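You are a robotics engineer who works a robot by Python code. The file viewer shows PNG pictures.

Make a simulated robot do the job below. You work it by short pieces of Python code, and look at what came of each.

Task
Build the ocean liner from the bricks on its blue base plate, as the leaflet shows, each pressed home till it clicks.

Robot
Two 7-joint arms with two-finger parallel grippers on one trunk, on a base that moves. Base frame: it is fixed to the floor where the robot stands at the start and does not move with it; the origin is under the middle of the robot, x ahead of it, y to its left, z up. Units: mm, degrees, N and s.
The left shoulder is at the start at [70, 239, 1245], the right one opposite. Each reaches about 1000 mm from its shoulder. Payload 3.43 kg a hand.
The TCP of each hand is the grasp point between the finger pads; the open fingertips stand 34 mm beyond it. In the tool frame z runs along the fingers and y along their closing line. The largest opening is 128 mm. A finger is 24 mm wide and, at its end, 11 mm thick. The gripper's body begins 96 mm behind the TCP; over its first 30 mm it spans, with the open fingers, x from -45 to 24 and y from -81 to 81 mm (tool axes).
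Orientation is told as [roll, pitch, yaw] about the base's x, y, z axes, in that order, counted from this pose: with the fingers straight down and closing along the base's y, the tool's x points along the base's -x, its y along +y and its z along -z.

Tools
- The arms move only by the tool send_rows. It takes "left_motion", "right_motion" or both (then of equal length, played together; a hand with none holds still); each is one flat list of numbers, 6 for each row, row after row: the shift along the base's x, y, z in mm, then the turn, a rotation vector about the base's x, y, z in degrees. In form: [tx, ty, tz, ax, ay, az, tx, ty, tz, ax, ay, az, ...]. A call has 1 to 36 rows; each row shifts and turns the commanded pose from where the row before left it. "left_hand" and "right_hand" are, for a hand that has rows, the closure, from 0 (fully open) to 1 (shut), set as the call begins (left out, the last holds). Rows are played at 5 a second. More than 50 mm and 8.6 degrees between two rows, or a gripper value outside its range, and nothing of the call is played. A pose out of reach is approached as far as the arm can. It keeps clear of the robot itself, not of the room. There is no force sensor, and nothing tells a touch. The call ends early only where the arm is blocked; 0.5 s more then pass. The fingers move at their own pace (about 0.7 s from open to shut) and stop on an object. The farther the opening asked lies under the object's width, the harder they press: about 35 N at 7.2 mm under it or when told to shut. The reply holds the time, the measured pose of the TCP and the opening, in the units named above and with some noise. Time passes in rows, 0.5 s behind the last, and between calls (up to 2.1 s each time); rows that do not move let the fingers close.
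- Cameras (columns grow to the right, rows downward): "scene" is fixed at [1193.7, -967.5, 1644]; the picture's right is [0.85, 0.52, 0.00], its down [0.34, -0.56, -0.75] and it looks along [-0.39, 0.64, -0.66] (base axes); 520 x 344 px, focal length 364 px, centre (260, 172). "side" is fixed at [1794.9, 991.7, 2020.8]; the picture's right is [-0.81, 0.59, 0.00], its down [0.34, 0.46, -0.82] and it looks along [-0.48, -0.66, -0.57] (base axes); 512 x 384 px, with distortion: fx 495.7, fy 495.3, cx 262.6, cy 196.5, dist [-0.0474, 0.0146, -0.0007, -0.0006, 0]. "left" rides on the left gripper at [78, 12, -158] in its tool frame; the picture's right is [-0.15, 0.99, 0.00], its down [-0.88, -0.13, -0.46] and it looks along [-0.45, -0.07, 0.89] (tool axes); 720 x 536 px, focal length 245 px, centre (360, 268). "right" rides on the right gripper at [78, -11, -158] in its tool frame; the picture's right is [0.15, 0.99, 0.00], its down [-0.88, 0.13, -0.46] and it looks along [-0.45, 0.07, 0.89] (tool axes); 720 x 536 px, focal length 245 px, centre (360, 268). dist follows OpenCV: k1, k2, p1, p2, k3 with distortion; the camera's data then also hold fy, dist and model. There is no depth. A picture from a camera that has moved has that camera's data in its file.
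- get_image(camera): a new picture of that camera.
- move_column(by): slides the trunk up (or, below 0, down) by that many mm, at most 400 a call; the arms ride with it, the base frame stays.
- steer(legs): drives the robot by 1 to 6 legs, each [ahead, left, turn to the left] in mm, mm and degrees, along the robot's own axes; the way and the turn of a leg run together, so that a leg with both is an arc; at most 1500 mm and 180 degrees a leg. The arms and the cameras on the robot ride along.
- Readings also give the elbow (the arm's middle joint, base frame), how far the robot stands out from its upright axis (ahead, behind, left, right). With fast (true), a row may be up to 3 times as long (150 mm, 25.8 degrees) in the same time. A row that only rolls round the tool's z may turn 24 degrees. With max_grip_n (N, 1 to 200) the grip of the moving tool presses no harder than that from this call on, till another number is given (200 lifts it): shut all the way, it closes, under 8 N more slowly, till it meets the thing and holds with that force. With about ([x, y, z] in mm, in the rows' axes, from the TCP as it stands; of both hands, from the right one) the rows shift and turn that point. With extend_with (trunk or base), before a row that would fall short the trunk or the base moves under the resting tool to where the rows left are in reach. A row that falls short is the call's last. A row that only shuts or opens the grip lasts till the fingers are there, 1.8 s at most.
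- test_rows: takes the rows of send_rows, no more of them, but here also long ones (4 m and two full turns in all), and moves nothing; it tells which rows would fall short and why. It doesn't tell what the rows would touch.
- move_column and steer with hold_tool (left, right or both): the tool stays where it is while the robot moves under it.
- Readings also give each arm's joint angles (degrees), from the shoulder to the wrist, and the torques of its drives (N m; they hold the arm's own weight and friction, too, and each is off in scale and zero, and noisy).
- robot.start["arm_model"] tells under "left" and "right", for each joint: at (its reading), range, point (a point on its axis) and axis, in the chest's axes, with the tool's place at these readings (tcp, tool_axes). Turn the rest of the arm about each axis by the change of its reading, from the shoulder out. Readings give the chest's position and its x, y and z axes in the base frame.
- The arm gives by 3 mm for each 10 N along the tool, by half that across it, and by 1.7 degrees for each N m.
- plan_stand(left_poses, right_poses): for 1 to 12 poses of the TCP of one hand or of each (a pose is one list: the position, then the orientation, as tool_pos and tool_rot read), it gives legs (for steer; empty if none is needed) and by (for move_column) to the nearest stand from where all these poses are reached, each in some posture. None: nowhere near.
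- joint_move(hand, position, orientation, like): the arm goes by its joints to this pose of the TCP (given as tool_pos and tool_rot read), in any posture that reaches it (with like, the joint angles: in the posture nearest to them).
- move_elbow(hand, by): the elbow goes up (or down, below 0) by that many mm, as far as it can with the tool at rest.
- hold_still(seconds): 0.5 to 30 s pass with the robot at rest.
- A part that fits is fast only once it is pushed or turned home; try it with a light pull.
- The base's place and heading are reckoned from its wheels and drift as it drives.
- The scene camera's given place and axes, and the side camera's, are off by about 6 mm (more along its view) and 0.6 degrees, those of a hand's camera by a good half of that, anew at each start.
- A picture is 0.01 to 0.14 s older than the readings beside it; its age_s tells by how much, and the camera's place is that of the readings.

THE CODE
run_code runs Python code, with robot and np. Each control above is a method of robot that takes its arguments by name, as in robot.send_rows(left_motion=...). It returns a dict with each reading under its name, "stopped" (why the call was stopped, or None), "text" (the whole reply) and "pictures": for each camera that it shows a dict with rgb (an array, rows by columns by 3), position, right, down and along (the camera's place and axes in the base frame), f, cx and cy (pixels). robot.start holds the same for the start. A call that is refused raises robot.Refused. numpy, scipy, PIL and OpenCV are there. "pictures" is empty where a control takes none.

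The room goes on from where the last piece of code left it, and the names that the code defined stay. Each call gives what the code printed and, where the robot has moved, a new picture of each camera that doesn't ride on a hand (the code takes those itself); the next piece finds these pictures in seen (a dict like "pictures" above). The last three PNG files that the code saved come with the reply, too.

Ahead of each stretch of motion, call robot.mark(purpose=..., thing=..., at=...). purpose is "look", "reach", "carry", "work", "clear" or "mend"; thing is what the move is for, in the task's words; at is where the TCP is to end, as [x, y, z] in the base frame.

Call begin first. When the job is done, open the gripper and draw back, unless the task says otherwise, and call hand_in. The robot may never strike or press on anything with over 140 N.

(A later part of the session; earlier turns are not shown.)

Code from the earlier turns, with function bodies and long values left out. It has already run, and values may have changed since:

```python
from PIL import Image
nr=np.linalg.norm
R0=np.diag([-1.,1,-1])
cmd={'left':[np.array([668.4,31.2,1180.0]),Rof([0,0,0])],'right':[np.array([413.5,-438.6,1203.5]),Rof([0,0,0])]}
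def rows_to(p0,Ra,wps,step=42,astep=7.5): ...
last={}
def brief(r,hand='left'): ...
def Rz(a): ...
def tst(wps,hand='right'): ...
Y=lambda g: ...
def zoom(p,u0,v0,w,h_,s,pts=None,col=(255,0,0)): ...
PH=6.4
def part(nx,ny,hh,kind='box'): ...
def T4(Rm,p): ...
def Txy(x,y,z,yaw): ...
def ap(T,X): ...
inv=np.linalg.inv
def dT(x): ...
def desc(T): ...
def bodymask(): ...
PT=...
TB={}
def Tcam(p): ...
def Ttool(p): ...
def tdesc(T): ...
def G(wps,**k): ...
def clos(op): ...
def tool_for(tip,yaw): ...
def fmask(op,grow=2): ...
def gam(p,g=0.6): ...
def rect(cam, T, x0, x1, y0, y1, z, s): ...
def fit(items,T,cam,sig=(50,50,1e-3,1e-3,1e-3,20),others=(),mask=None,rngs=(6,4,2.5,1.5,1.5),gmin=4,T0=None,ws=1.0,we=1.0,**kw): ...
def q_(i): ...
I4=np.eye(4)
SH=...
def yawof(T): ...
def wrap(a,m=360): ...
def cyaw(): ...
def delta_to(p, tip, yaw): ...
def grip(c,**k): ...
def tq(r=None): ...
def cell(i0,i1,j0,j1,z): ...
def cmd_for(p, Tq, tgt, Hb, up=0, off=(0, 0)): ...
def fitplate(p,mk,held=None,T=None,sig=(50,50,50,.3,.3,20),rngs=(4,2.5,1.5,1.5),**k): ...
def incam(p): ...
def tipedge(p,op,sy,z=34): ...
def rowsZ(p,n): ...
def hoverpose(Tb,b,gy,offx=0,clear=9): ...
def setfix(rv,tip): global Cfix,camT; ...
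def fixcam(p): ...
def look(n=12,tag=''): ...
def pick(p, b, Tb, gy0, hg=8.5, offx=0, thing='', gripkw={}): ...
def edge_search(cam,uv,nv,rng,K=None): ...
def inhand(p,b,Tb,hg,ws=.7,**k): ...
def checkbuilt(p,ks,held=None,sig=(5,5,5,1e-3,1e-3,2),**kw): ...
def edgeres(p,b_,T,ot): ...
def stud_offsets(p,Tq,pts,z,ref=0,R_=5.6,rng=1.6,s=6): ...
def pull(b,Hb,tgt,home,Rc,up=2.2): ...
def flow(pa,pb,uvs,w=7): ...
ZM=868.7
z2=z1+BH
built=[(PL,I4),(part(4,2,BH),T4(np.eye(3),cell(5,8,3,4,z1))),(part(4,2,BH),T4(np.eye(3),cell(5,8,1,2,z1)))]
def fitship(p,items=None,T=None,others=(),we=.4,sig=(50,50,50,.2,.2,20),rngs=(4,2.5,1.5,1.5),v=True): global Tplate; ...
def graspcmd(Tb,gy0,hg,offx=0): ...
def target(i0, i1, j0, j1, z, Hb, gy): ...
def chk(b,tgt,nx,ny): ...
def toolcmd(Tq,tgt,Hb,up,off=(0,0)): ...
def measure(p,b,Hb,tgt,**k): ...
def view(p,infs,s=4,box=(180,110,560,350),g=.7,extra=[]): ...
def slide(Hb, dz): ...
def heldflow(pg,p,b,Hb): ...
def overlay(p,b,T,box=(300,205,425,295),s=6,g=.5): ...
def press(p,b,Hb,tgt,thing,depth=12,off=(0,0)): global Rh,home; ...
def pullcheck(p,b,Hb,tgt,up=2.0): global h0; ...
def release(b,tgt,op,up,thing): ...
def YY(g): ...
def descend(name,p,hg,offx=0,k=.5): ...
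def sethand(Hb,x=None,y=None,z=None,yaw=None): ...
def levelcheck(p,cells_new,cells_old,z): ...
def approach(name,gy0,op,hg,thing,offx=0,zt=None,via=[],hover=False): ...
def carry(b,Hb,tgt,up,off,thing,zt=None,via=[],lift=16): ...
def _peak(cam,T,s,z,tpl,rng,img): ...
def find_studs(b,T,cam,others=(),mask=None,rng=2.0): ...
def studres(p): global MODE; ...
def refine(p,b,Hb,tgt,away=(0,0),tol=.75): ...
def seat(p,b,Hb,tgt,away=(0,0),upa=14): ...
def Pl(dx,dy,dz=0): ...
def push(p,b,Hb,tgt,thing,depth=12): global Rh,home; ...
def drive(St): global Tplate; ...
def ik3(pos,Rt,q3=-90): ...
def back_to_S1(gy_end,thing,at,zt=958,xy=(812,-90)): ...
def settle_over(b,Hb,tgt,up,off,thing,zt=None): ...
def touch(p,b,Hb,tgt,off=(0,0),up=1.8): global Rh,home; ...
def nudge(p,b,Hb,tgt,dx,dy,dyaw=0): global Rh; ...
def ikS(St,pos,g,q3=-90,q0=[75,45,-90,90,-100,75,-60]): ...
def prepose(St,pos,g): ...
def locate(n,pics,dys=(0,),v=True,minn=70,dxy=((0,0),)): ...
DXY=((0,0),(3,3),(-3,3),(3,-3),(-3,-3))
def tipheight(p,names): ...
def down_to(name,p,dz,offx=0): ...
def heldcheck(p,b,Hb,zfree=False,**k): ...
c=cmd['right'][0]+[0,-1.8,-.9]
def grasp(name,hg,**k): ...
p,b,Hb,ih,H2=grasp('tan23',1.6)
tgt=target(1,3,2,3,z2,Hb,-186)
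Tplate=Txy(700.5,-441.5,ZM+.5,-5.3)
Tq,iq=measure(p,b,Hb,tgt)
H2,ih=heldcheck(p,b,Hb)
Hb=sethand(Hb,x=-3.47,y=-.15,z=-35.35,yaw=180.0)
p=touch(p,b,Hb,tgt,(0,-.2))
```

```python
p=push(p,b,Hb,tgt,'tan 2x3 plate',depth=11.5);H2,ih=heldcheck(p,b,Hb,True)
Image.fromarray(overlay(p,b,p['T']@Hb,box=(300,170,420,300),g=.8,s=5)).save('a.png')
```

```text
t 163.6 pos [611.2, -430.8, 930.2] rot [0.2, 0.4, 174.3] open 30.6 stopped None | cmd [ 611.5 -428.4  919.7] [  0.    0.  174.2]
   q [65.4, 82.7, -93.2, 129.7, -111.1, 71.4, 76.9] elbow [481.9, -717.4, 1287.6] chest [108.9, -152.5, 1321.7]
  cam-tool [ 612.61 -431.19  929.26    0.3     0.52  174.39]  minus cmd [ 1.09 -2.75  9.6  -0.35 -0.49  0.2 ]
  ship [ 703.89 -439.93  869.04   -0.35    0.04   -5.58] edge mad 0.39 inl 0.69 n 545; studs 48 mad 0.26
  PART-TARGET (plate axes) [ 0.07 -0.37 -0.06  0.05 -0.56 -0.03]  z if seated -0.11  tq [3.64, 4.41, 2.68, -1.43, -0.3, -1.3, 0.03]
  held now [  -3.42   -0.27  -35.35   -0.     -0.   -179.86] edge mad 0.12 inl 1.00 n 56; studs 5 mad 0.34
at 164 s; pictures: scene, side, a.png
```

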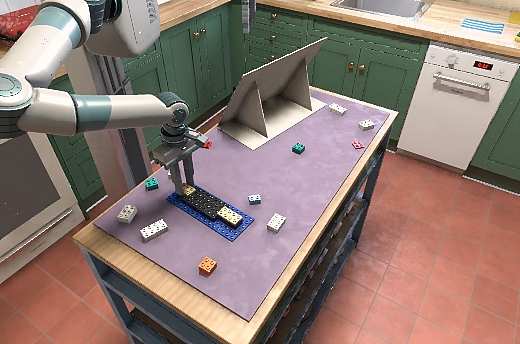

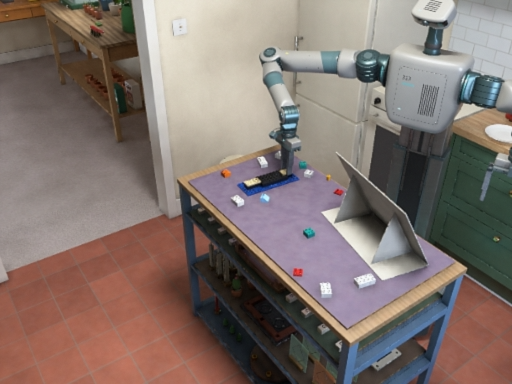

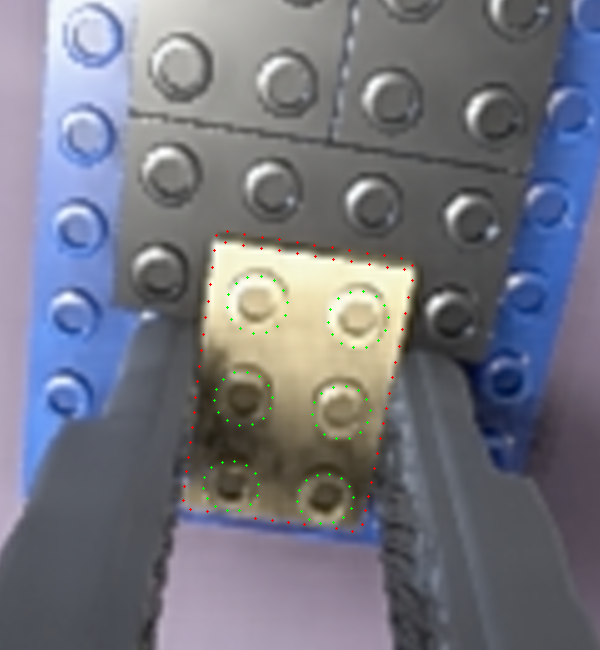

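```python
p=pullcheck(p,b,Hb,tgt,up=1.5)
assert p['err'][2]<.7
release(b,tgt,52,22,'tan 2x3 plate')
TB['w23a']=Txy(527,-581,ZM,-72)
tst([([527,-581,940],Y(-252)),([527,-581,910],Y(-252))])
r=approach('w23a',-252,52,8.5,'white 2x3 brick',hover=True,zt=948)
p=look(12,'hover w23a');locate('w23a',[p],dxy=DXY);ib=p['last'][1];tipheight(p,['w23a','w24a']);locate('w24a',[p],dxy=DXY)
view(p,[ib],s=1.6,box=(0,0,720,380),g=.9)
```

```text
t 165.0 pos [613.6, -431.3, 930.5] rot [0.2, 0.3, 174.4] open 30.6 stopped None | cmd [ 611.5 -428.4  931.1] [  0.    0.  174.2]
   q [65.4, 83.0, -92.9, 130.1, -111.1, 71.4, 76.8] elbow [480.6, -719.7, 1287.0] chest [112.7, -151.1, 1322.0]
  cam-tool [ 614.41 -431.55  929.01    0.12    0.53  174.57]  minus cmd [ 2.89 -3.11 -2.09 -0.18 -0.52  0.38]
  ship [ 705.75 -439.81  868.84   -0.28    0.04   -5.4 ] edge mad 0.34 inl 0.73 n 542; studs 48 mad 0.27
  PART-TARGET (plate axes) [ 0.07 -0.42 -0.11  0.16 -0.57 -0.03]  z if seated -0.13  tq [9.91, 8.32, 8.57, 2.32, 0.03, -0.1, 0.03]
t 166.6 pos [612.8, -430.3, 951.4] rot [0.2, 0.3, 174.4] open 51.8 stopped None | cmd [ 611.5 -428.4  953.1] [  0.    0.  174.2]
   q [66.9, 84.1, -91.0, 131.7, -108.6, 74.0, 76.5] elbow [474.5, -723.2, 1289.1] chest [112.6, -151.2, 1322.1]
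every row is in reach
t 169.0 pos [527.4, -581.7, 934.7] rot [-0.1, 0.0, 108.2] open 51.8 stopped None | cmd [ 526.2 -578.5  935.4] [  0.   0. 108.]
   q [63.2, 107.6, -100.4, 132.0, -110.0, 58.3, 121.8] elbow [318.8, -778.3, 1357.1] chest [112.1, -152.2, 1318.1]
  cam-tool [ 529.86 -582.62  933.71    0.15    0.31  108.22]  minus cmd [ 3.66 -4.12 -1.69 -0.34  0.05  0.22]
   w23a hover w23a [ 527.92 -581.41  -72.04] edge mad 0.07 inl 1.00 n 139; studs 7 mad 0.40
    w23a tips above mat 30.5 +- 0.7 edge mad 0.08 inl 1.00 n 162; studs 7 mad 0.33
    w24a tips above mat 30.5 +- 0.5 edge mad 0.11 inl 0.94 n 219; studs 8 mad 0.85
    by readings 31.0, 32.0
   w24a hover w23a [ 633.28 -585.23   70.12] edge mad 0.07 inl 0.93 n 134; studs 8 mad 0.88
at 169 s; pictures: scene, side, a.png
```

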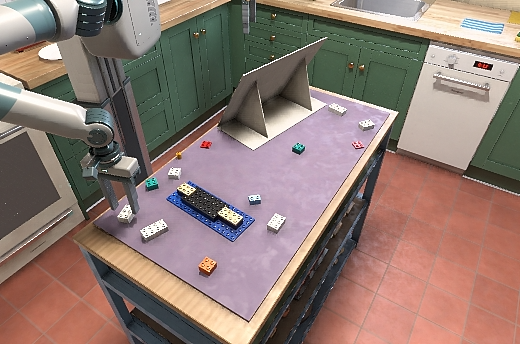

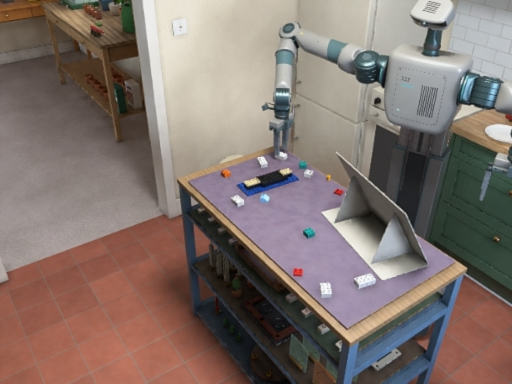

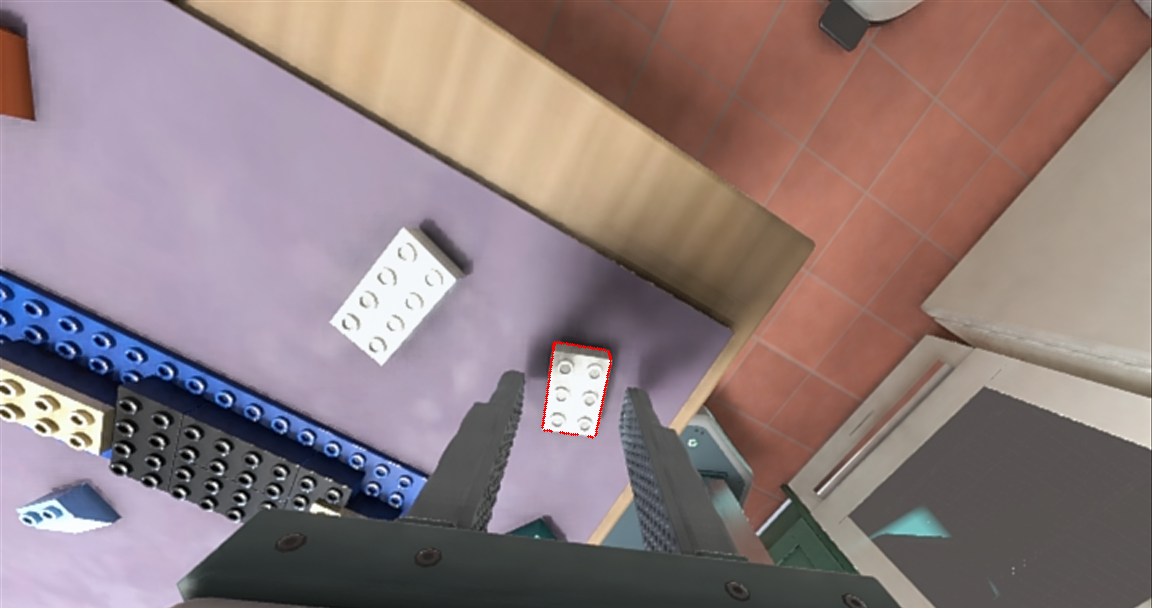

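```python
def heights(p,ks=None,rngs=(6,4,2.5,1.5,1.5),T=None):
    # height of each built part against the whole ship's fit
    T=Tplate if T is None else T
    Tq,iq=fit(built,T,p,mask=p['mk'],sig=(50,50,50,.3,.3,20),rngs=rngs,sil_only=True,we=.3);out=[]
    for k in ks or range(len(built)):
        b_,T_=built[k];o2=[(b2,Tq@T2) for m,(b2,T2) in enumerate(built) if m!=k and T2[2,3]+b2['h']>T_[2,3]+.1]
        try: T1,i1=fit([(b_,I4)],Tq@T_,p,mask=p['mk'],others=o2,sig=(.02,.02,5,1e-3,1e-3,.02),rngs=(2,1.5),we=.3,nobottom=True)
        except Exception: continue
        if i1['sd'][2]<.6: out.append('%d: %.1f(%.1f,%d)'%(k,desc(inv(Tq@T_)@T1)[2],i1['sd'][2],len(i1['SX'])))
    print('  heights',' '.join(out),'|',q_(iq));return Tq,iq
Tq,iq=heights(p)
Image.fromarray(zoom(gam(p,.5),0,160,280,180,5)).save('b.png')
THING='white 2x3 brick'
def down_grip(name,p,hg,h_now,offx=0,**k):
    Tb=TB[name];gy=yawof(p['T'])+wrap(desc(Tb)[5]-yawof(p['T']),90);dz=h_now-hg
    pc,Rc,d,dy=delta_to(p,ap(Tb,[offx,0,0]),gy);pc[2]=cmd['right'][0][2]-dz;mid=pc.copy();mid[2]=cmd['right'][0][2]-6
    robot.mark(purpose='reach',thing=THING,at=[float(v) for v in pc])
    G([(mid,Rc),(pc,Rc,12)]);return grasp(name,hg,**k)
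p,b,Hb,ih,H2=down_grip('w23a',p,8.5,30.8);pg=p
Image.fromarray(overlay(p,b,p['T']@Hb,box=(300,190,420,300),g=1,s=5)).save('a.png')
```

```text
heights 0: -0.0(0.1,16) 1: 0.0(0.2,3) 2: 0.1(0.1,7) 3: 0.0(0.4,1) 4: -0.1(0.1,8) 7: 0.1(0.1,4) | edge mad 0.34 inl 0.79 n 400; studs 39 mad 0.14
t 170.3 pos [525.1, -580.7, 911.0] rot [0.1, 0.1, 108.0] open 51.8 stopped None | cmd [ 524.3 -577.1  913.1] [  0.    0.  107.7]
   q [62.0, 105.6, -103.4, 130.7, -113.4, 55.2, 124.2] elbow [334.5, -774.6, 1352.2] chest [111.8, -152.2, 1318.1]
t 170.8 pos [525.6, -580.9, 911.0] rot [0.1, 0.1, 107.7] open 30.4 stopped None | cmd [ 524.3 -577.1  913.1] [  0.    0.  107.7]
   q [62.0, 105.5, -103.3, 130.5, -113.2, 55.2, 124.3] elbow [333.5, -773.8, 1352.6] chest [111.7, -152.1, 1318.2]
  cam-tool [ 525.51 -580.51  911.7     0.05    0.15  107.87]  minus cmd [ 1.22 -3.43 -1.4  -0.16  0.    0.13]
  in hand [   0.89   -0.29  -42.5    -0.     -0.   -179.96] edge mad 0.10 inl 0.96 n 72; studs 3 mad 0.22
  held now [   0.72   -0.33  -42.08   -0.     -0.   -179.94] edge mad 0.10 inl 0.94 n 71; studs 3 mad 0.15
at 171 s; pictures: scene, side, b.png, a.png
```

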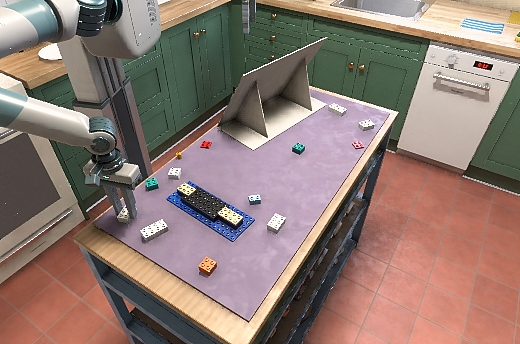

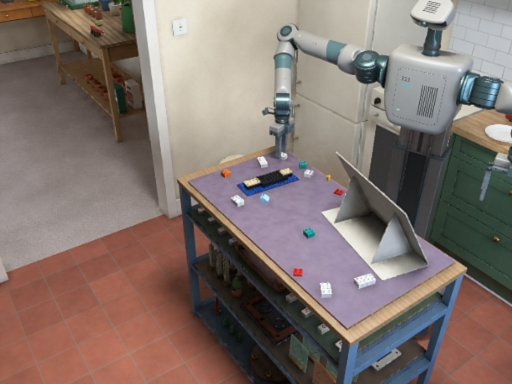

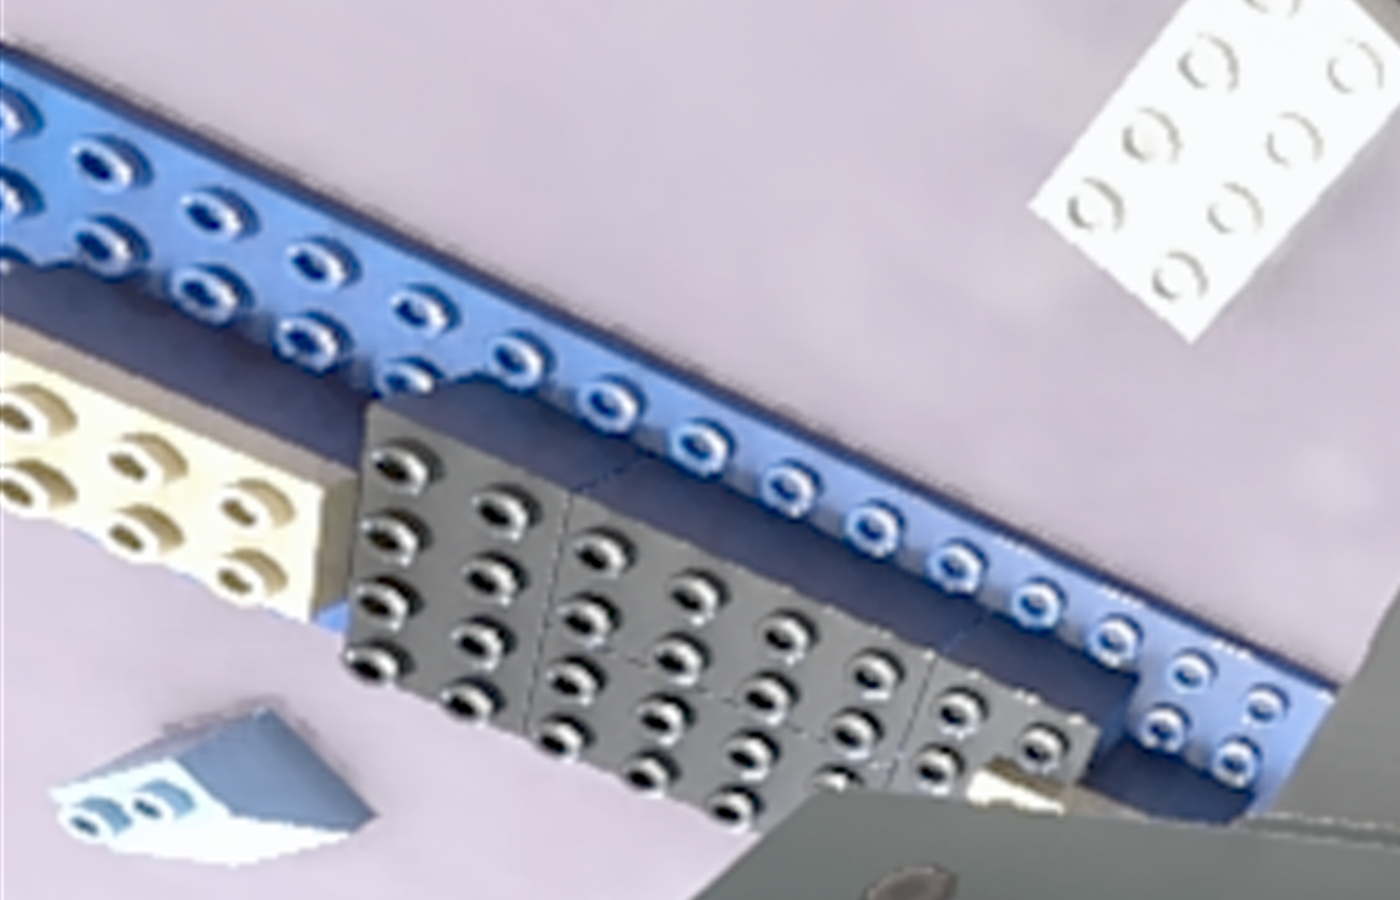

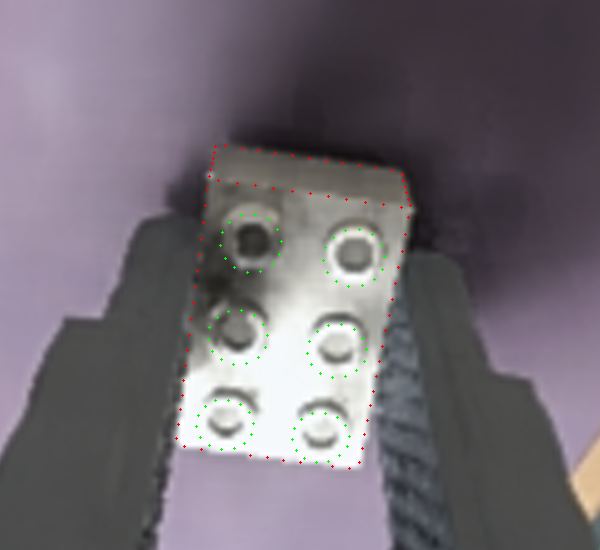

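```python
Hb=sethand(Hb,x=.8,y=-.2,z=-42.3,yaw=180.03)
tgt=target(4,6,3,4,z2,Hb,-186);chk(b,tgt,3,2)
Tplate=Txy(704,-440,ZM+.5,-5.4)
p=carry(b,Hb,tgt,PH+SH+6,(3,0),'white 2x3 brick',zt=962)
Tq,iq=fitship(p,others=[(b,p['T']@Hb)],rngs=(8,6,4,2))
Tq,iq=measure(p,b,Hb,tgt);H2,ih=heldcheck(p,b,Hb);_=heldcheck(p,b,Hb,True)
view(p,[iq,ih],s=3.2,box=(250,0,480,340),extra=[iq['SU']],g=1)
```

```text
t 173.5 pos [669.3, -421.9, 951.6] rot [0.1, 0.1, 174.6] open 30.4 stopped None | cmd [ 668.6 -418.4  954.1] [  0.    0.  174.6]
   q [68.9, 79.2, -89.1, 122.4, -104.5, 75.5, 71.1] elbow [501.8, -700.7, 1280.1] chest [113.6, -152.2, 1320.1]
  cam-tool [ 670.77 -422.67  952.21    0.04    0.22  174.6 ]  minus cmd [ 2.12 -4.31 -1.89 -0.06 -0.22  0.03]
  ship [ 706.32 -440.28  869.55   -0.12    0.09   -5.33] edge mad 0.35 inl 0.87 n 698; studs 64 mad 0.33
  ship [ 706.32 -440.27  869.55   -0.12    0.09   -5.33] edge mad 0.34 inl 0.88 n 694; studs 64 mad 0.33
  PART-TARGET (plate axes) [ 2.27 -1.69 15.42  0.08 -0.31 -0.03]  z if seated 10.62  tq [12.42, 6.89, 9.29, 0.95, -0.06, -0.08, 0.01]
  held now [  -0.17   -0.3   -42.3     0.      0.   -179.75] edge mad 0.22 inl 0.82 n 72; studs 1 mad 0.05
  held now [   0.24   -0.3   -43.84   -0.      0.   -179.94] edge mad 0.13 inl 0.81 n 72; studs 2 mad 0.52
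at 174 s; pictures: scene, side, a.png
```

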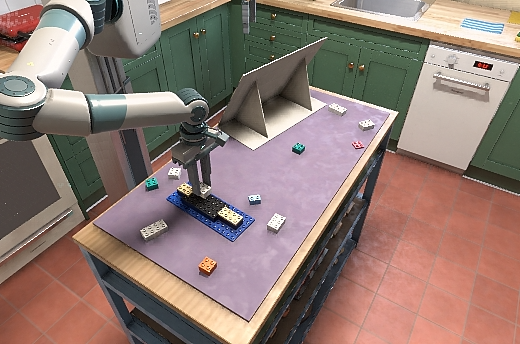

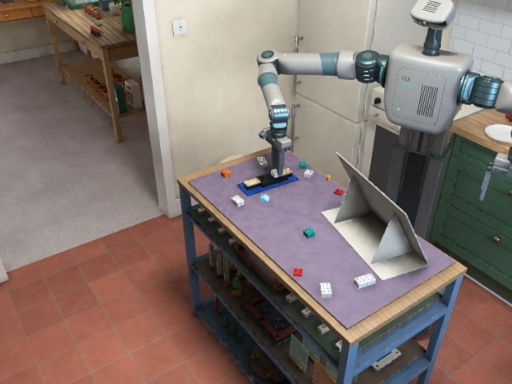

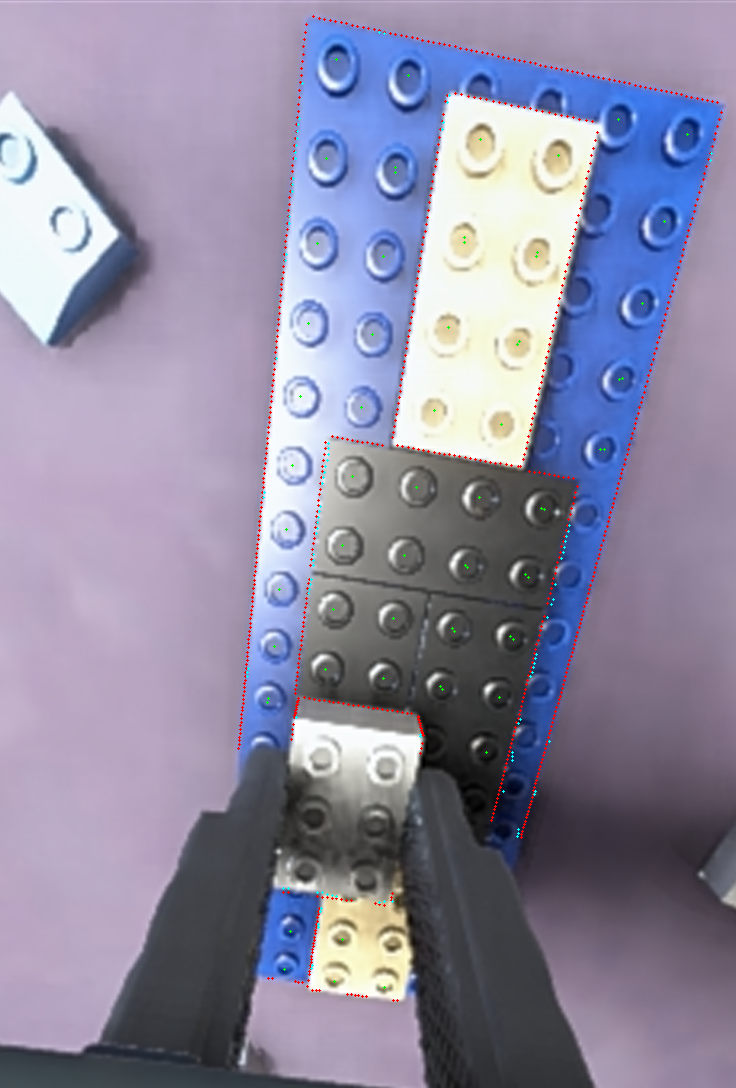

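```python
H2,ih=heldcheck(p,b,Hb,True,sil_only=False);H3,ih=heldcheck(p,b,H2,True,sil_only=False)
Th,i6=fit([(b,I4)],p['T']@H3,p,mask=p['mk'],ws=1,rngs=(1.5,1.5),sig=(5,5,2,1e-3,3,1));print(desc(T4(R0,[0,0,0])@inv(p['T'])@Th),q_(i6),i6['sd'])
Image.fromarray(np.concatenate([overlay(pg,b,pg['T']@Hb,s=7,box=(320,200,405,300),g=.8),overlay(p,b,p['T']@Hb,s=7,box=(320,200,405,300),g=.8),overlay(p,b,p['T']@H3,s=7,box=(320,200,405,300),g=.8)],1)).save('a.png')
```

```text
held now [   0.25   -0.29  -44.04   -0.      0.   -179.93] edge mad 0.12 inl 0.88 n 96; studs 2 mad 0.53
  held now [   0.47   -0.27  -44.73   -0.      0.   -179.92] edge mad 0.09 inl 0.89 n 97; studs 2 mad 0.55
[  0.61  -0.29 -45.06  -0.     0.14 179.99] edge mad 0.07 inl 0.91 n 98; studs 2 mad 0.54 [0.35 0.15 0.82 0.   0.6  0.35]
at 174 s; pictures: a.png
```

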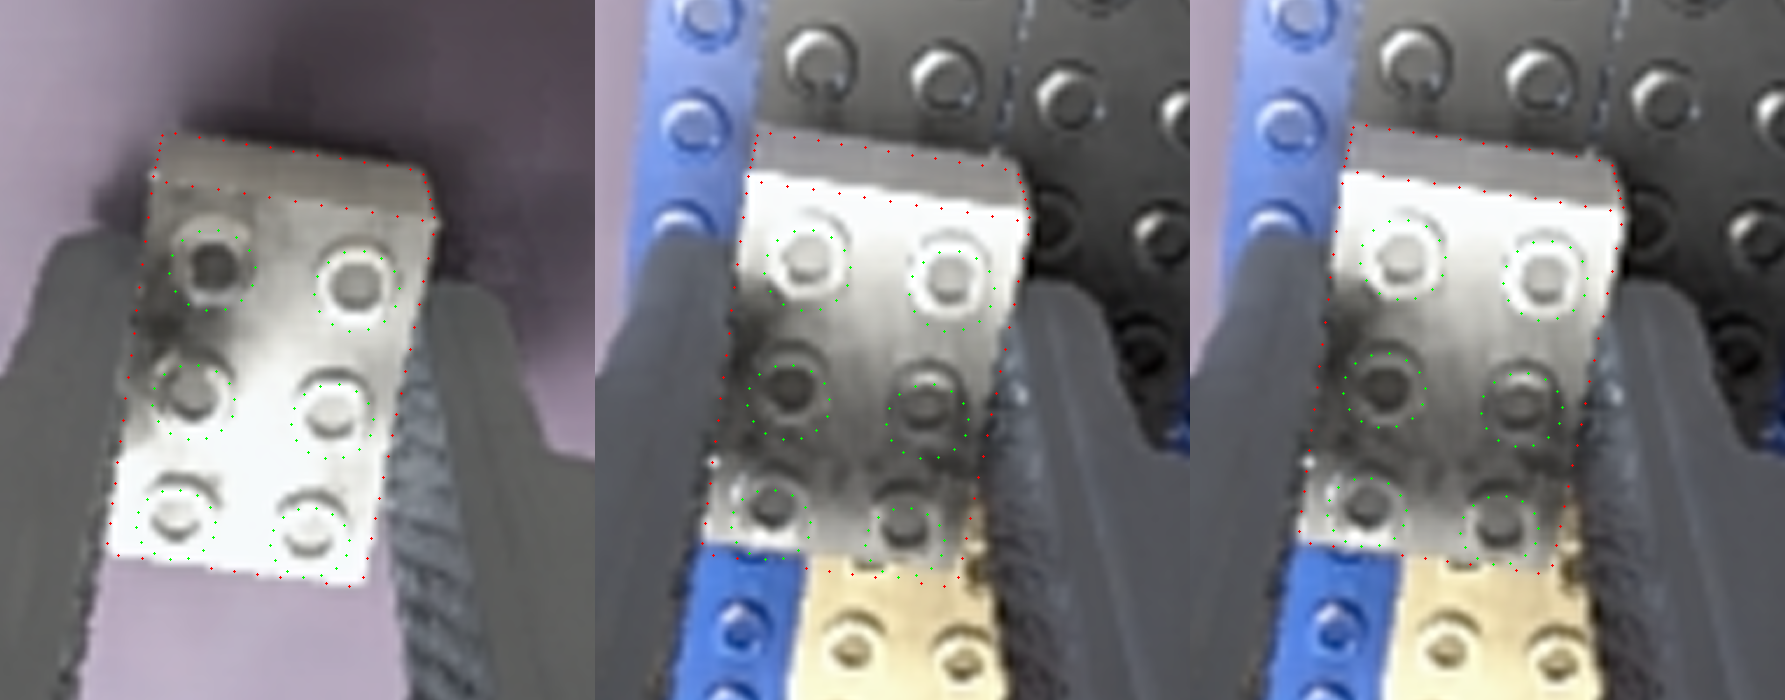

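```python
def grip(c,**k):
    r=robot.send_rows(right_motion=[0.]*18,right_hand=float(c),**k);last['r']=r;brief(r,'right');return r
Hb=sethand(Hb,x=.63,y=-.2,z=-45.1,yaw=180.05);measure(p,b,Hb,tgt)
def seat2(p,b,Hb,tgt,away,k=1.2):
    pc,Rc=cmd_for(p,p['Tq'],tgt,Hb,up=SH+1.5,off=k*np.array(away,float));p0=cmd['right'][0];mid=pc.copy();mid[2]=p0[2]-1
    G([(mid,Rc),(pc,Rc,4.5),(pc,Rc),(pc,Rc)]);p=look(16,'near');measure(p,b,Hb,tgt);return p
p=seat2(p,b,Hb,tgt,(1,0))
if nr(p['err'][:2])>2: p=refine(p,b,Hb,tgt,(1,0),tol=2)
p=touch(p,b,Hb,tgt,(0,-.25));_=heldcheck(p,b,Hb,True,sil_only=False)
```

```text
ship [ 706.32 -440.28  869.55   -0.12    0.09   -5.33] edge mad 0.35 inl 0.88 n 696; studs 64 mad 0.33
  PART-TARGET (plate axes) [ 2.45 -1.69 12.62  0.08 -0.31 -0.01]  z if seated 7.30  tq [12.42, 6.89, 9.29, 0.95, -0.06, -0.08, 0.01]
t 174.6 pos [668.2, -419.4, 946.2] rot [0.1, 0.1, 174.6] open 30.4 stopped None | cmd [ 667.5 -416.6  947.5] [  0.    0.  174.6]
   q [68.3, 78.7, -89.3, 122.3, -105.1, 75.0, 71.7] elbow [508.8, -698.8, 1280.8] chest [113.6, -152.2, 1320.1]
  cam-tool [ 668.89 -420.39  945.75    0.06    0.27  174.57]  minus cmd [ 1.34 -3.81 -1.73 -0.08 -0.26 -0.02]
  ship [ 705.3  -441.55  869.04   -0.19    0.09   -5.41] edge mad 0.36 inl 0.82 n 692; studs 60 mad 0.31
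  PART-TARGET (plate axes) [ 1.29  1.68  6.71  0.14 -0.36  0.02]  z if seated 3.10  tq [12.81, 7.44, 8.91, 1.29, -0.04, -0.01, -0.01]
t 175.5 pos [666.3, -421.7, 945.2] rot [0.1, 0.1, 174.6] open 30.4 stopped None | cmd [ 666.3 -418.2  946.1] [  0.    0.  174.6]
   q [68.1, 79.0, -89.4, 122.3, -105.3, 74.7, 71.5] elbow [506.3, -703.0, 1279.6] chest [113.6, -152.2, 1320.1]
  cam-tool [ 668.02 -421.14  945.18    0.05    0.24  174.62]  minus cmd [ 1.77 -2.99 -0.9  -0.07 -0.23  0.06]
  ship [ 705.46 -439.66  870.09   -0.14    0.15   -5.34] edge mad 0.39 inl 0.80 n 682; studs 63 mad 0.31
  PART-TARGET (plate axes) [ 0.48 -0.97  5.03  0.09 -0.39  0.01]  z if seated 4.18  tq [12.65, 7.24, 9.88, 1.4, 0.06, -0.01, 0.01]
t 176.8 pos [667.5, -420.3, 941.9] rot [0.1, 0.2, 174.5] open 30.4 stopped None | cmd [ 665.8 -417.4  942.9] [  0.    0.  174.6]
   q [67.8, 78.9, -89.4, 122.3, -105.5, 74.6, 71.7] elbow [504.2, -703.3, 1276.2] chest [112.5, -153.4, 1321.1]
  cam-tool [ 668.04 -421.1   943.47    0.05    0.25  174.51]  minus cmd [ 2.22 -3.69  0.62 -0.08 -0.24 -0.04]
  ship [ 705.97 -440.48  869.86   -0.15    0.12   -5.51] edge mad 0.37 inl 0.80 n 672; studs 64 mad 0.36
  PART-TARGET (plate axes) [-0.11 -0.27  3.57  0.1  -0.37  0.07]  z if seated 3.92  tq [11.54, 6.61, 8.12, 1.35, 0.11, 0.04, -0.03]
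  held now [   0.76   -0.24  -45.52   -0.      0.   -179.87] edge mad 0.11 inl 0.98 n 98; studs 3 mad 0.29
at 177 s; pictures: scene, side
```

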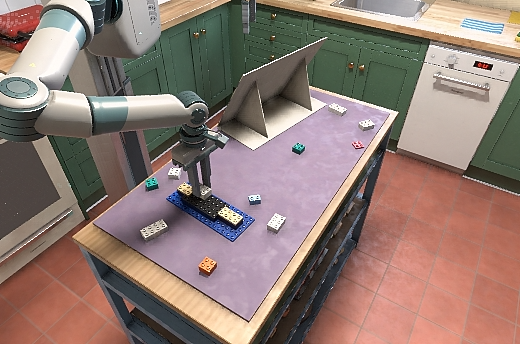

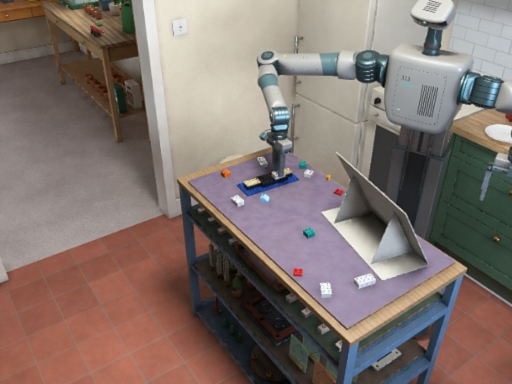

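```python
p=push(p,b,Hb,tgt,'white 2x3 brick',depth=11.5)
```

```text
t 178.1 pos [666.7, -421.0, 939.9] rot [0.2, 0.4, 174.5] open 30.4 stopped None | cmd [ 665.8 -417.4  929.6] [  0.    0.  174.6]
   q [67.3, 78.4, -89.4, 121.8, -106.0, 74.4, 71.8] elbow [507.3, -702.5, 1277.2] chest [109.6, -152.7, 1320.7]
  cam-tool [ 666.79 -420.29  939.12    0.26    0.4   174.57]  minus cmd [ 0.97 -2.89  9.57 -0.3  -0.37  0.02]
  ship [ 704.68 -439.84  869.15   -0.18    0.13   -5.42] edge mad 0.35 inl 0.86 n 672; studs 61 mad 0.33
  PART-TARGET (plate axes) [ 0.07 -0.2  -0.08 -0.08 -0.52  0.04]  z if seated -0.17  tq [4.68, 2.46, 2.77, 0.75, 0.37, -1.49, -0.02]
at 178 s; pictures: scene, side
```

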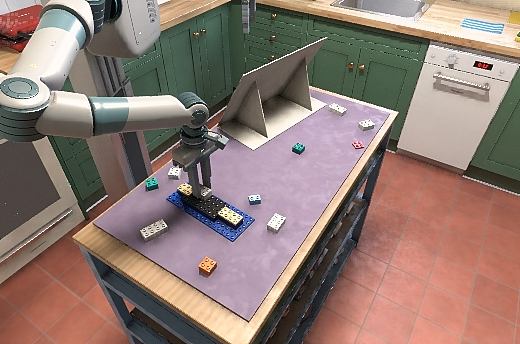

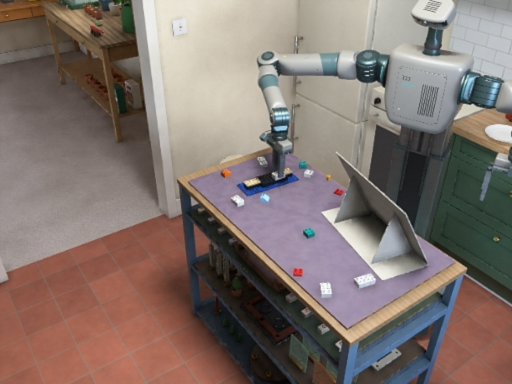

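```python
import inspect
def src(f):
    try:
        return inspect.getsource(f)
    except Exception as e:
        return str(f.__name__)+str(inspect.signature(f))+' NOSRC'
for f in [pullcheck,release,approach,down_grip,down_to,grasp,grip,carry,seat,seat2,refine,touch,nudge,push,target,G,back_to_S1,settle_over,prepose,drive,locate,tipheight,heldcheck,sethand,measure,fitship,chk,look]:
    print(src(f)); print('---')
```

```text
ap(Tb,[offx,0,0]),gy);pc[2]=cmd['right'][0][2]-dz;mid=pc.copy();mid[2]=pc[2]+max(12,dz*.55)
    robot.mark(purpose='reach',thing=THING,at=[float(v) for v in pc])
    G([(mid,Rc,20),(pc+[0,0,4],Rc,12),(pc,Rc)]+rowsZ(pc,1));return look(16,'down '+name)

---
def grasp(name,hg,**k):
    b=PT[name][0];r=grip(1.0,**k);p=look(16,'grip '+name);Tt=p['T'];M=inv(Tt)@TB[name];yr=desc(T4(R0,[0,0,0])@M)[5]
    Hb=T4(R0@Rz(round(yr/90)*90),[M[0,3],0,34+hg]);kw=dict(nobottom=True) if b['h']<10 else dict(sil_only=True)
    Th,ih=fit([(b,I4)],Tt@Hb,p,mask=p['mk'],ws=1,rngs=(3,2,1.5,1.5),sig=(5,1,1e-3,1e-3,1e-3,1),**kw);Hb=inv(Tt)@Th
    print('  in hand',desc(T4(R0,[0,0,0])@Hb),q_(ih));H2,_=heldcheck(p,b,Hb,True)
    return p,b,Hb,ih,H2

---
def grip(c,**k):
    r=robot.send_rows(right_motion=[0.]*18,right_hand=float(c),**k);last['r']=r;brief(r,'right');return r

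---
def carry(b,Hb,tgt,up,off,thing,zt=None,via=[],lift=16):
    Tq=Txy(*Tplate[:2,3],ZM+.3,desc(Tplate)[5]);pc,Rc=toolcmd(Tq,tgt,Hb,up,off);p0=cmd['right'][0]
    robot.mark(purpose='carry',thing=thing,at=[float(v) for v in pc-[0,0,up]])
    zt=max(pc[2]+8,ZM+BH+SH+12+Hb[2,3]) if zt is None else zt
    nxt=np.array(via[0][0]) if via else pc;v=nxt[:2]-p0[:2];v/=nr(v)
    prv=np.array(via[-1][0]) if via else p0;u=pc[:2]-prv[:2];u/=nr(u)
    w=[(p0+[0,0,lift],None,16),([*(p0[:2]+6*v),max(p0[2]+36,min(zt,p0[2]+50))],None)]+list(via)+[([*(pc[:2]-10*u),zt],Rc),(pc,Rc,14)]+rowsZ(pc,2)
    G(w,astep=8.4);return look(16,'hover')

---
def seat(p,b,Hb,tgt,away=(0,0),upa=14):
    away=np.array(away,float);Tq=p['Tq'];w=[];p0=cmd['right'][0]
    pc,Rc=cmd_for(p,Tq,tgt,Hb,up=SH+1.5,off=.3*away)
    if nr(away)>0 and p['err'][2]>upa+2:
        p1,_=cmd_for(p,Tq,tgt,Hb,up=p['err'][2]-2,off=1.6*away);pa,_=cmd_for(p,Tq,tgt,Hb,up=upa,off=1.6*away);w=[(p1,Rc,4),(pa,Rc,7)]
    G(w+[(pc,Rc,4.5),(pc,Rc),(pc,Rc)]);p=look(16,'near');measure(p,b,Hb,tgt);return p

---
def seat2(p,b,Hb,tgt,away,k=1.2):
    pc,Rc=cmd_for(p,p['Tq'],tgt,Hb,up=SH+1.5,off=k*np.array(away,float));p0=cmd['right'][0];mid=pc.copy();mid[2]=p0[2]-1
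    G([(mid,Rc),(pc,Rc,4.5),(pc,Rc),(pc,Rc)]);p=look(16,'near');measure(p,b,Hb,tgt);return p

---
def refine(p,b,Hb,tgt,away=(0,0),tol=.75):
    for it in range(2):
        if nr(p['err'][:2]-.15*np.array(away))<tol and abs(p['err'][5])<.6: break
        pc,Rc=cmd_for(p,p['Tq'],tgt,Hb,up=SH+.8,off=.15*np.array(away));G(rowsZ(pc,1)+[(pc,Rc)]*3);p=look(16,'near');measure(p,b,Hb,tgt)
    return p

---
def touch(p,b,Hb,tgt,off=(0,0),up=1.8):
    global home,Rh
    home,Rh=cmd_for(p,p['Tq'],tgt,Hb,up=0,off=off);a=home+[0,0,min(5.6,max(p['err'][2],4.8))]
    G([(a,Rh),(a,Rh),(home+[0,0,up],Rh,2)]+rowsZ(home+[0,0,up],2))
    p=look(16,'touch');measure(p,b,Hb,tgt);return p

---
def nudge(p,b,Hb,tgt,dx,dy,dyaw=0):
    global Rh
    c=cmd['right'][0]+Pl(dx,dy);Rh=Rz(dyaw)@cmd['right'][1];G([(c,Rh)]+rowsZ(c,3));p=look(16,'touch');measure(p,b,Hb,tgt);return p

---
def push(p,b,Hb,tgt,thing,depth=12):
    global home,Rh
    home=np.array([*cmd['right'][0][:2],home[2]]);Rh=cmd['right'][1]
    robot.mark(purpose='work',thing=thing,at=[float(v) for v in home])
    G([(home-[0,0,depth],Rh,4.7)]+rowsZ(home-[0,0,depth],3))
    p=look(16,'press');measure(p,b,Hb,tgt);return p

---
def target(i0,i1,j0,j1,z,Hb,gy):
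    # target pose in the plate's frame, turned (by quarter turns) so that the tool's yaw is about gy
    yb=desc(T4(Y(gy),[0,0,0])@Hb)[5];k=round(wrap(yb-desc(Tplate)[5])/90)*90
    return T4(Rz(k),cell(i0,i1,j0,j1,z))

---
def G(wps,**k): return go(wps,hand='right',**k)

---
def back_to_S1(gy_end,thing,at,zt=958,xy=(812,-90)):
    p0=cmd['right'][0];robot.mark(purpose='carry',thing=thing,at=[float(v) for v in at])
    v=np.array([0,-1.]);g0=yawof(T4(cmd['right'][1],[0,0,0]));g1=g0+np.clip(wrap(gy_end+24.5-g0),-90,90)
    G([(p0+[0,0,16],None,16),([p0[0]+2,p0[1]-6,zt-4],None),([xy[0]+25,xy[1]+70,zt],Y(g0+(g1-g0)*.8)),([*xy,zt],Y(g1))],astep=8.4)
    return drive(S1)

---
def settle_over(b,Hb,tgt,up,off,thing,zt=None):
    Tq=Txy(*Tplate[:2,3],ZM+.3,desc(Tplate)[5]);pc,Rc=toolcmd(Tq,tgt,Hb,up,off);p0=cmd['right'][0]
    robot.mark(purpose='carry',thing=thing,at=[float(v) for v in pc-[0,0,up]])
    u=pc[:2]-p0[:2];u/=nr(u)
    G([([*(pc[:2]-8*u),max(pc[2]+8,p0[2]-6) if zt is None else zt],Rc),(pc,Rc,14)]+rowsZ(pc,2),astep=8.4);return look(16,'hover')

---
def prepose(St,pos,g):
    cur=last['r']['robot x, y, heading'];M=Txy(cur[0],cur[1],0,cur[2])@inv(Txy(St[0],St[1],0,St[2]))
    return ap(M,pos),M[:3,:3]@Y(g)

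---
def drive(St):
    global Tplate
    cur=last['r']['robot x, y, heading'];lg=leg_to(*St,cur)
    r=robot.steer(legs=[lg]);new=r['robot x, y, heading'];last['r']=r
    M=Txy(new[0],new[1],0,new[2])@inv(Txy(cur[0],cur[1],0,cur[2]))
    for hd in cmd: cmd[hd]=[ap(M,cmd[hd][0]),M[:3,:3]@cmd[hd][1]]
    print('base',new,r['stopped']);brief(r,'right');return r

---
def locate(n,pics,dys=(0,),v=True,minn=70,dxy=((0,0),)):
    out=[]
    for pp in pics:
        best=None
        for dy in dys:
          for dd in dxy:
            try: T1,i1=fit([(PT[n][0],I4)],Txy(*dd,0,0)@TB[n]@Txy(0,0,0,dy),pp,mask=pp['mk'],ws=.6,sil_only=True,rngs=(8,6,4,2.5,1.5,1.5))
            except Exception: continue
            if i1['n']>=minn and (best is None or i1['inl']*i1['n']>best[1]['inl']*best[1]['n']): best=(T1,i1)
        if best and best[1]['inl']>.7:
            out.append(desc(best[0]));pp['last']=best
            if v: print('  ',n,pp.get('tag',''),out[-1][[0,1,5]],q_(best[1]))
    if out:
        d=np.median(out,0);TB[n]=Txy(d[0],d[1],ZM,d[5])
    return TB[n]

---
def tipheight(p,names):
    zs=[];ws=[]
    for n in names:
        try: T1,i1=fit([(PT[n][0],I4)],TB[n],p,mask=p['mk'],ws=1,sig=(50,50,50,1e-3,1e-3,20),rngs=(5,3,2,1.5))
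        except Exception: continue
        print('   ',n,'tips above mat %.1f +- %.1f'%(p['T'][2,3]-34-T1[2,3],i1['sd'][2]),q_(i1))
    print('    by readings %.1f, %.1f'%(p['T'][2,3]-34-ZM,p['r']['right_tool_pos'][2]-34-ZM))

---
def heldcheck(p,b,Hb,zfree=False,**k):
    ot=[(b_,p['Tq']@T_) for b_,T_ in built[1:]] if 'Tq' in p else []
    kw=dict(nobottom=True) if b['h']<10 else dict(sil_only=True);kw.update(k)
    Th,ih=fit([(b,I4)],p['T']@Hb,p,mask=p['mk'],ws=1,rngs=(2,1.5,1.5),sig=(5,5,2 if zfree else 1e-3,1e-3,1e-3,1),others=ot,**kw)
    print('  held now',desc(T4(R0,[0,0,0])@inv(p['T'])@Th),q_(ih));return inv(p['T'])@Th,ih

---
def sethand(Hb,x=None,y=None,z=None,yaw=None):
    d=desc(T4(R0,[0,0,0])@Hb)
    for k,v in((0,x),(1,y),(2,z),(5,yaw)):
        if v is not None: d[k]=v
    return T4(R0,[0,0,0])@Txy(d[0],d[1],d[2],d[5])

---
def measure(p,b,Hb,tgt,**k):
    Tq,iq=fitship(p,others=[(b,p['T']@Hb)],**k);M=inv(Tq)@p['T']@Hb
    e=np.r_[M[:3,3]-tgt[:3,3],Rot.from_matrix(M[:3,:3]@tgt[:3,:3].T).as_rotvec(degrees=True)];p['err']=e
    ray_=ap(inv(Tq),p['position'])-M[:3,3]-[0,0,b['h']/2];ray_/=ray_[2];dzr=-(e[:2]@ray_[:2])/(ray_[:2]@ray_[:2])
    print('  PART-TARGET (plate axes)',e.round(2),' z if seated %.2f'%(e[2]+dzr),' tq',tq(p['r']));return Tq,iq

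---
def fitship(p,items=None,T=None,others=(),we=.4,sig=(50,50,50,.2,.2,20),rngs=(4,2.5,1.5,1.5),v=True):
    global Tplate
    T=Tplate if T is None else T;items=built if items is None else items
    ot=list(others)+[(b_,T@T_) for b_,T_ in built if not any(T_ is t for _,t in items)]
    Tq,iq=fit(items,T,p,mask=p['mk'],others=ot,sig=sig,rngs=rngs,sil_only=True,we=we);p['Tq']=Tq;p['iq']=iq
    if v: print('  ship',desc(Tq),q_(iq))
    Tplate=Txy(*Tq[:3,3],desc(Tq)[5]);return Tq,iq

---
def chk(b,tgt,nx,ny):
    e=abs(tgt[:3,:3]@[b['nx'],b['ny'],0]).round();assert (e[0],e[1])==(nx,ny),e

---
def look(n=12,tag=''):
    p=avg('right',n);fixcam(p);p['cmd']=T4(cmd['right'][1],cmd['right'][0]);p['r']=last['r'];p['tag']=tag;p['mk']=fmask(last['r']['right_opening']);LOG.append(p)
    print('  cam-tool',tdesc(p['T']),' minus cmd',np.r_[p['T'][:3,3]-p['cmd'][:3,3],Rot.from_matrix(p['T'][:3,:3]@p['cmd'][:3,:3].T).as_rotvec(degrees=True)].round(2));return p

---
at 178 s; pictures: none, as the robot has not moved
```

```python
p=pullcheck(p,b,Hb,tgt,up=1.5)
print(cmd['right'][0], desc(T4(R0,[0,0,0])@Hb))
for n in ['w23b','w24a','w22','slope','teal_a','teal_b','red_a','red_b','yel','w24b','w23c']: print(n,desc(TB[n]).round(1), PT[n][0].get('kind'),PT[n][0]['nx'],PT[n][0]['ny'],PT[n][0]['h'])
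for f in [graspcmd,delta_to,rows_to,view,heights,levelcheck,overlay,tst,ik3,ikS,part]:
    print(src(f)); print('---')
```

```text
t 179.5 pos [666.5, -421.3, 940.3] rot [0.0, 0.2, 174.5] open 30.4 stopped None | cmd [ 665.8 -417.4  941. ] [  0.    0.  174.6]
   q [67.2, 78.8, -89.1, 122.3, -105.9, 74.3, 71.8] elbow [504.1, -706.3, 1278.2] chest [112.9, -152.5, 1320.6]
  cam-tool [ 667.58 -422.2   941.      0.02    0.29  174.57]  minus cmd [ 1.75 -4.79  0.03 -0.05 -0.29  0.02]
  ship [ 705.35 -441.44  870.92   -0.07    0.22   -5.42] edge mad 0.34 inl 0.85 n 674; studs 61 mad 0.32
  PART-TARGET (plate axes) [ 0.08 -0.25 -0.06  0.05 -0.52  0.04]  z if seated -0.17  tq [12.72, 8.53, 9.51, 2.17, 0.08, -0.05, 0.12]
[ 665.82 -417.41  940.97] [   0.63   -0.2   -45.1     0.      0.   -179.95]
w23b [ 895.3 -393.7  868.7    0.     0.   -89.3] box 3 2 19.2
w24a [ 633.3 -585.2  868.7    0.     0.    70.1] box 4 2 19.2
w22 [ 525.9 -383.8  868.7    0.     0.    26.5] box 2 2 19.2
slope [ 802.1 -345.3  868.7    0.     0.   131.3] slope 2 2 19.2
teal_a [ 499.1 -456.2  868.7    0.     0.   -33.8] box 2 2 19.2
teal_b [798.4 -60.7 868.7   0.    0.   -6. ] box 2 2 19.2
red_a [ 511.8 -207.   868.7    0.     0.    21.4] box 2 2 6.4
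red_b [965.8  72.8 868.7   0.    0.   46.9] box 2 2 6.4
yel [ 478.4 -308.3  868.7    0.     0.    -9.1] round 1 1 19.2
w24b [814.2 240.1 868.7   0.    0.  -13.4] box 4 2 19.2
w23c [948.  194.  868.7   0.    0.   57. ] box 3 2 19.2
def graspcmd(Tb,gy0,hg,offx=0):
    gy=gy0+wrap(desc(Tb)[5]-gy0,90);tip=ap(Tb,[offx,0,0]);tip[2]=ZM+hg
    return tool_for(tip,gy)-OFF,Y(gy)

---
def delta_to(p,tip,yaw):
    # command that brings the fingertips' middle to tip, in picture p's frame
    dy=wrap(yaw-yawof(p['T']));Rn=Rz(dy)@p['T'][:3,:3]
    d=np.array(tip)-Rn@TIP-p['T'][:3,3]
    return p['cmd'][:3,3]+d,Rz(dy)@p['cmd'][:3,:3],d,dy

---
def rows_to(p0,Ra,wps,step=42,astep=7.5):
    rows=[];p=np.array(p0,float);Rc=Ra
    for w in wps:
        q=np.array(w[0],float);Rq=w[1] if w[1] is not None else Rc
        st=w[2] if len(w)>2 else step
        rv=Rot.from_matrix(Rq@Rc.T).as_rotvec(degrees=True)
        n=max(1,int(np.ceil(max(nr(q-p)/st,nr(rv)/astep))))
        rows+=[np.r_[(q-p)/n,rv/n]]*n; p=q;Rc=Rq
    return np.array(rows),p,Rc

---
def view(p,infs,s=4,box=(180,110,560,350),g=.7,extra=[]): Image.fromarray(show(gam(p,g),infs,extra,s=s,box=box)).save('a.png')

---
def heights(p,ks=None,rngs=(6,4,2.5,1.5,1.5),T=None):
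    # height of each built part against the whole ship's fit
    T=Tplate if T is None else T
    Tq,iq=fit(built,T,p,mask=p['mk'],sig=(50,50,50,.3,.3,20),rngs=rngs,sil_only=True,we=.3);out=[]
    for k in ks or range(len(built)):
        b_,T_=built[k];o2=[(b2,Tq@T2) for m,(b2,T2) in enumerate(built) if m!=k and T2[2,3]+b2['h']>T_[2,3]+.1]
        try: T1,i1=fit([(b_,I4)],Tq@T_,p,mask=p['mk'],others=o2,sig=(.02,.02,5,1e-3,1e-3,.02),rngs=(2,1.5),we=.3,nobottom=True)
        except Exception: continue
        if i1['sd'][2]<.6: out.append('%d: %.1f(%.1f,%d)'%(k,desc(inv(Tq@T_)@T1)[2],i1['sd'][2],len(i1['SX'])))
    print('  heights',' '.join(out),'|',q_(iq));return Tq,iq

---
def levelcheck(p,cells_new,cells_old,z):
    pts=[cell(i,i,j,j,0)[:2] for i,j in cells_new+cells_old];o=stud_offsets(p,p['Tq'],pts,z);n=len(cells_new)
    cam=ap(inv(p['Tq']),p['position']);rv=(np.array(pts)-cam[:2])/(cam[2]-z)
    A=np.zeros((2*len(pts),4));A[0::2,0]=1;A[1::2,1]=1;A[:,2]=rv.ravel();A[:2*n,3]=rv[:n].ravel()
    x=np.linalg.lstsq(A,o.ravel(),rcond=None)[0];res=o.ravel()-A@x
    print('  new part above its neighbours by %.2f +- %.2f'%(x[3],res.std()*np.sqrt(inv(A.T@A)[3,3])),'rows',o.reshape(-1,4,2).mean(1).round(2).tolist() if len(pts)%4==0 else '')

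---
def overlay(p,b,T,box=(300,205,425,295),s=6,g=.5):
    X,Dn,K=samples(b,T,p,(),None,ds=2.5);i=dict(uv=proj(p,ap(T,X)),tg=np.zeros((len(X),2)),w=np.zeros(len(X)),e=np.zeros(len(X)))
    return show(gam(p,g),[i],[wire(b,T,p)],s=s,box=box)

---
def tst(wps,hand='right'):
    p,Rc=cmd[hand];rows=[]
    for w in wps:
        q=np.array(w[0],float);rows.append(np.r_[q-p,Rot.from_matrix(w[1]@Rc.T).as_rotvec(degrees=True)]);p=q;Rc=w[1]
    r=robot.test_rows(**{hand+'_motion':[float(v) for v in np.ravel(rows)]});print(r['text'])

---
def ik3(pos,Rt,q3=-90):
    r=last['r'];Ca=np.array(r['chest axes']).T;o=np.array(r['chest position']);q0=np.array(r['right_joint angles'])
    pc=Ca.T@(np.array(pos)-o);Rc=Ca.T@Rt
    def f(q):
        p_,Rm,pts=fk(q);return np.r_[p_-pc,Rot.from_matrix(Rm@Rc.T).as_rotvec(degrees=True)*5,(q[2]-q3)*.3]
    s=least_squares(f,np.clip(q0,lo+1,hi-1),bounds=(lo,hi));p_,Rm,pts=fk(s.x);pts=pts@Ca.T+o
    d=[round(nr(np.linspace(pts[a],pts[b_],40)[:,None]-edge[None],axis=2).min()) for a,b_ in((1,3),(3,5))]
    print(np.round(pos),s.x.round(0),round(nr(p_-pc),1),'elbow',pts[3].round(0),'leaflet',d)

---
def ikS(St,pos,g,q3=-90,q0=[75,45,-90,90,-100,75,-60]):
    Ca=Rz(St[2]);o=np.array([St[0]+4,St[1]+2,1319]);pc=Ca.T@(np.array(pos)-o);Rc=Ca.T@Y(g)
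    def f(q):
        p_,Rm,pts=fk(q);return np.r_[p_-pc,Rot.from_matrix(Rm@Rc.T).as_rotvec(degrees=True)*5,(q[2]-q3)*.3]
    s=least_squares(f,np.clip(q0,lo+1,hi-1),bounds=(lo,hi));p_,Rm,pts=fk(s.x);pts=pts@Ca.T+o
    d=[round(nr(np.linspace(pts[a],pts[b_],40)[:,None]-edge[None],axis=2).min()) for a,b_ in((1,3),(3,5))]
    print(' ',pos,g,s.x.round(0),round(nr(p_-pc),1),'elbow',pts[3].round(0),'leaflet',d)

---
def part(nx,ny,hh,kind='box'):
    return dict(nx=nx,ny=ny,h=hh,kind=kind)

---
at 180 s; pictures: scene, side
```

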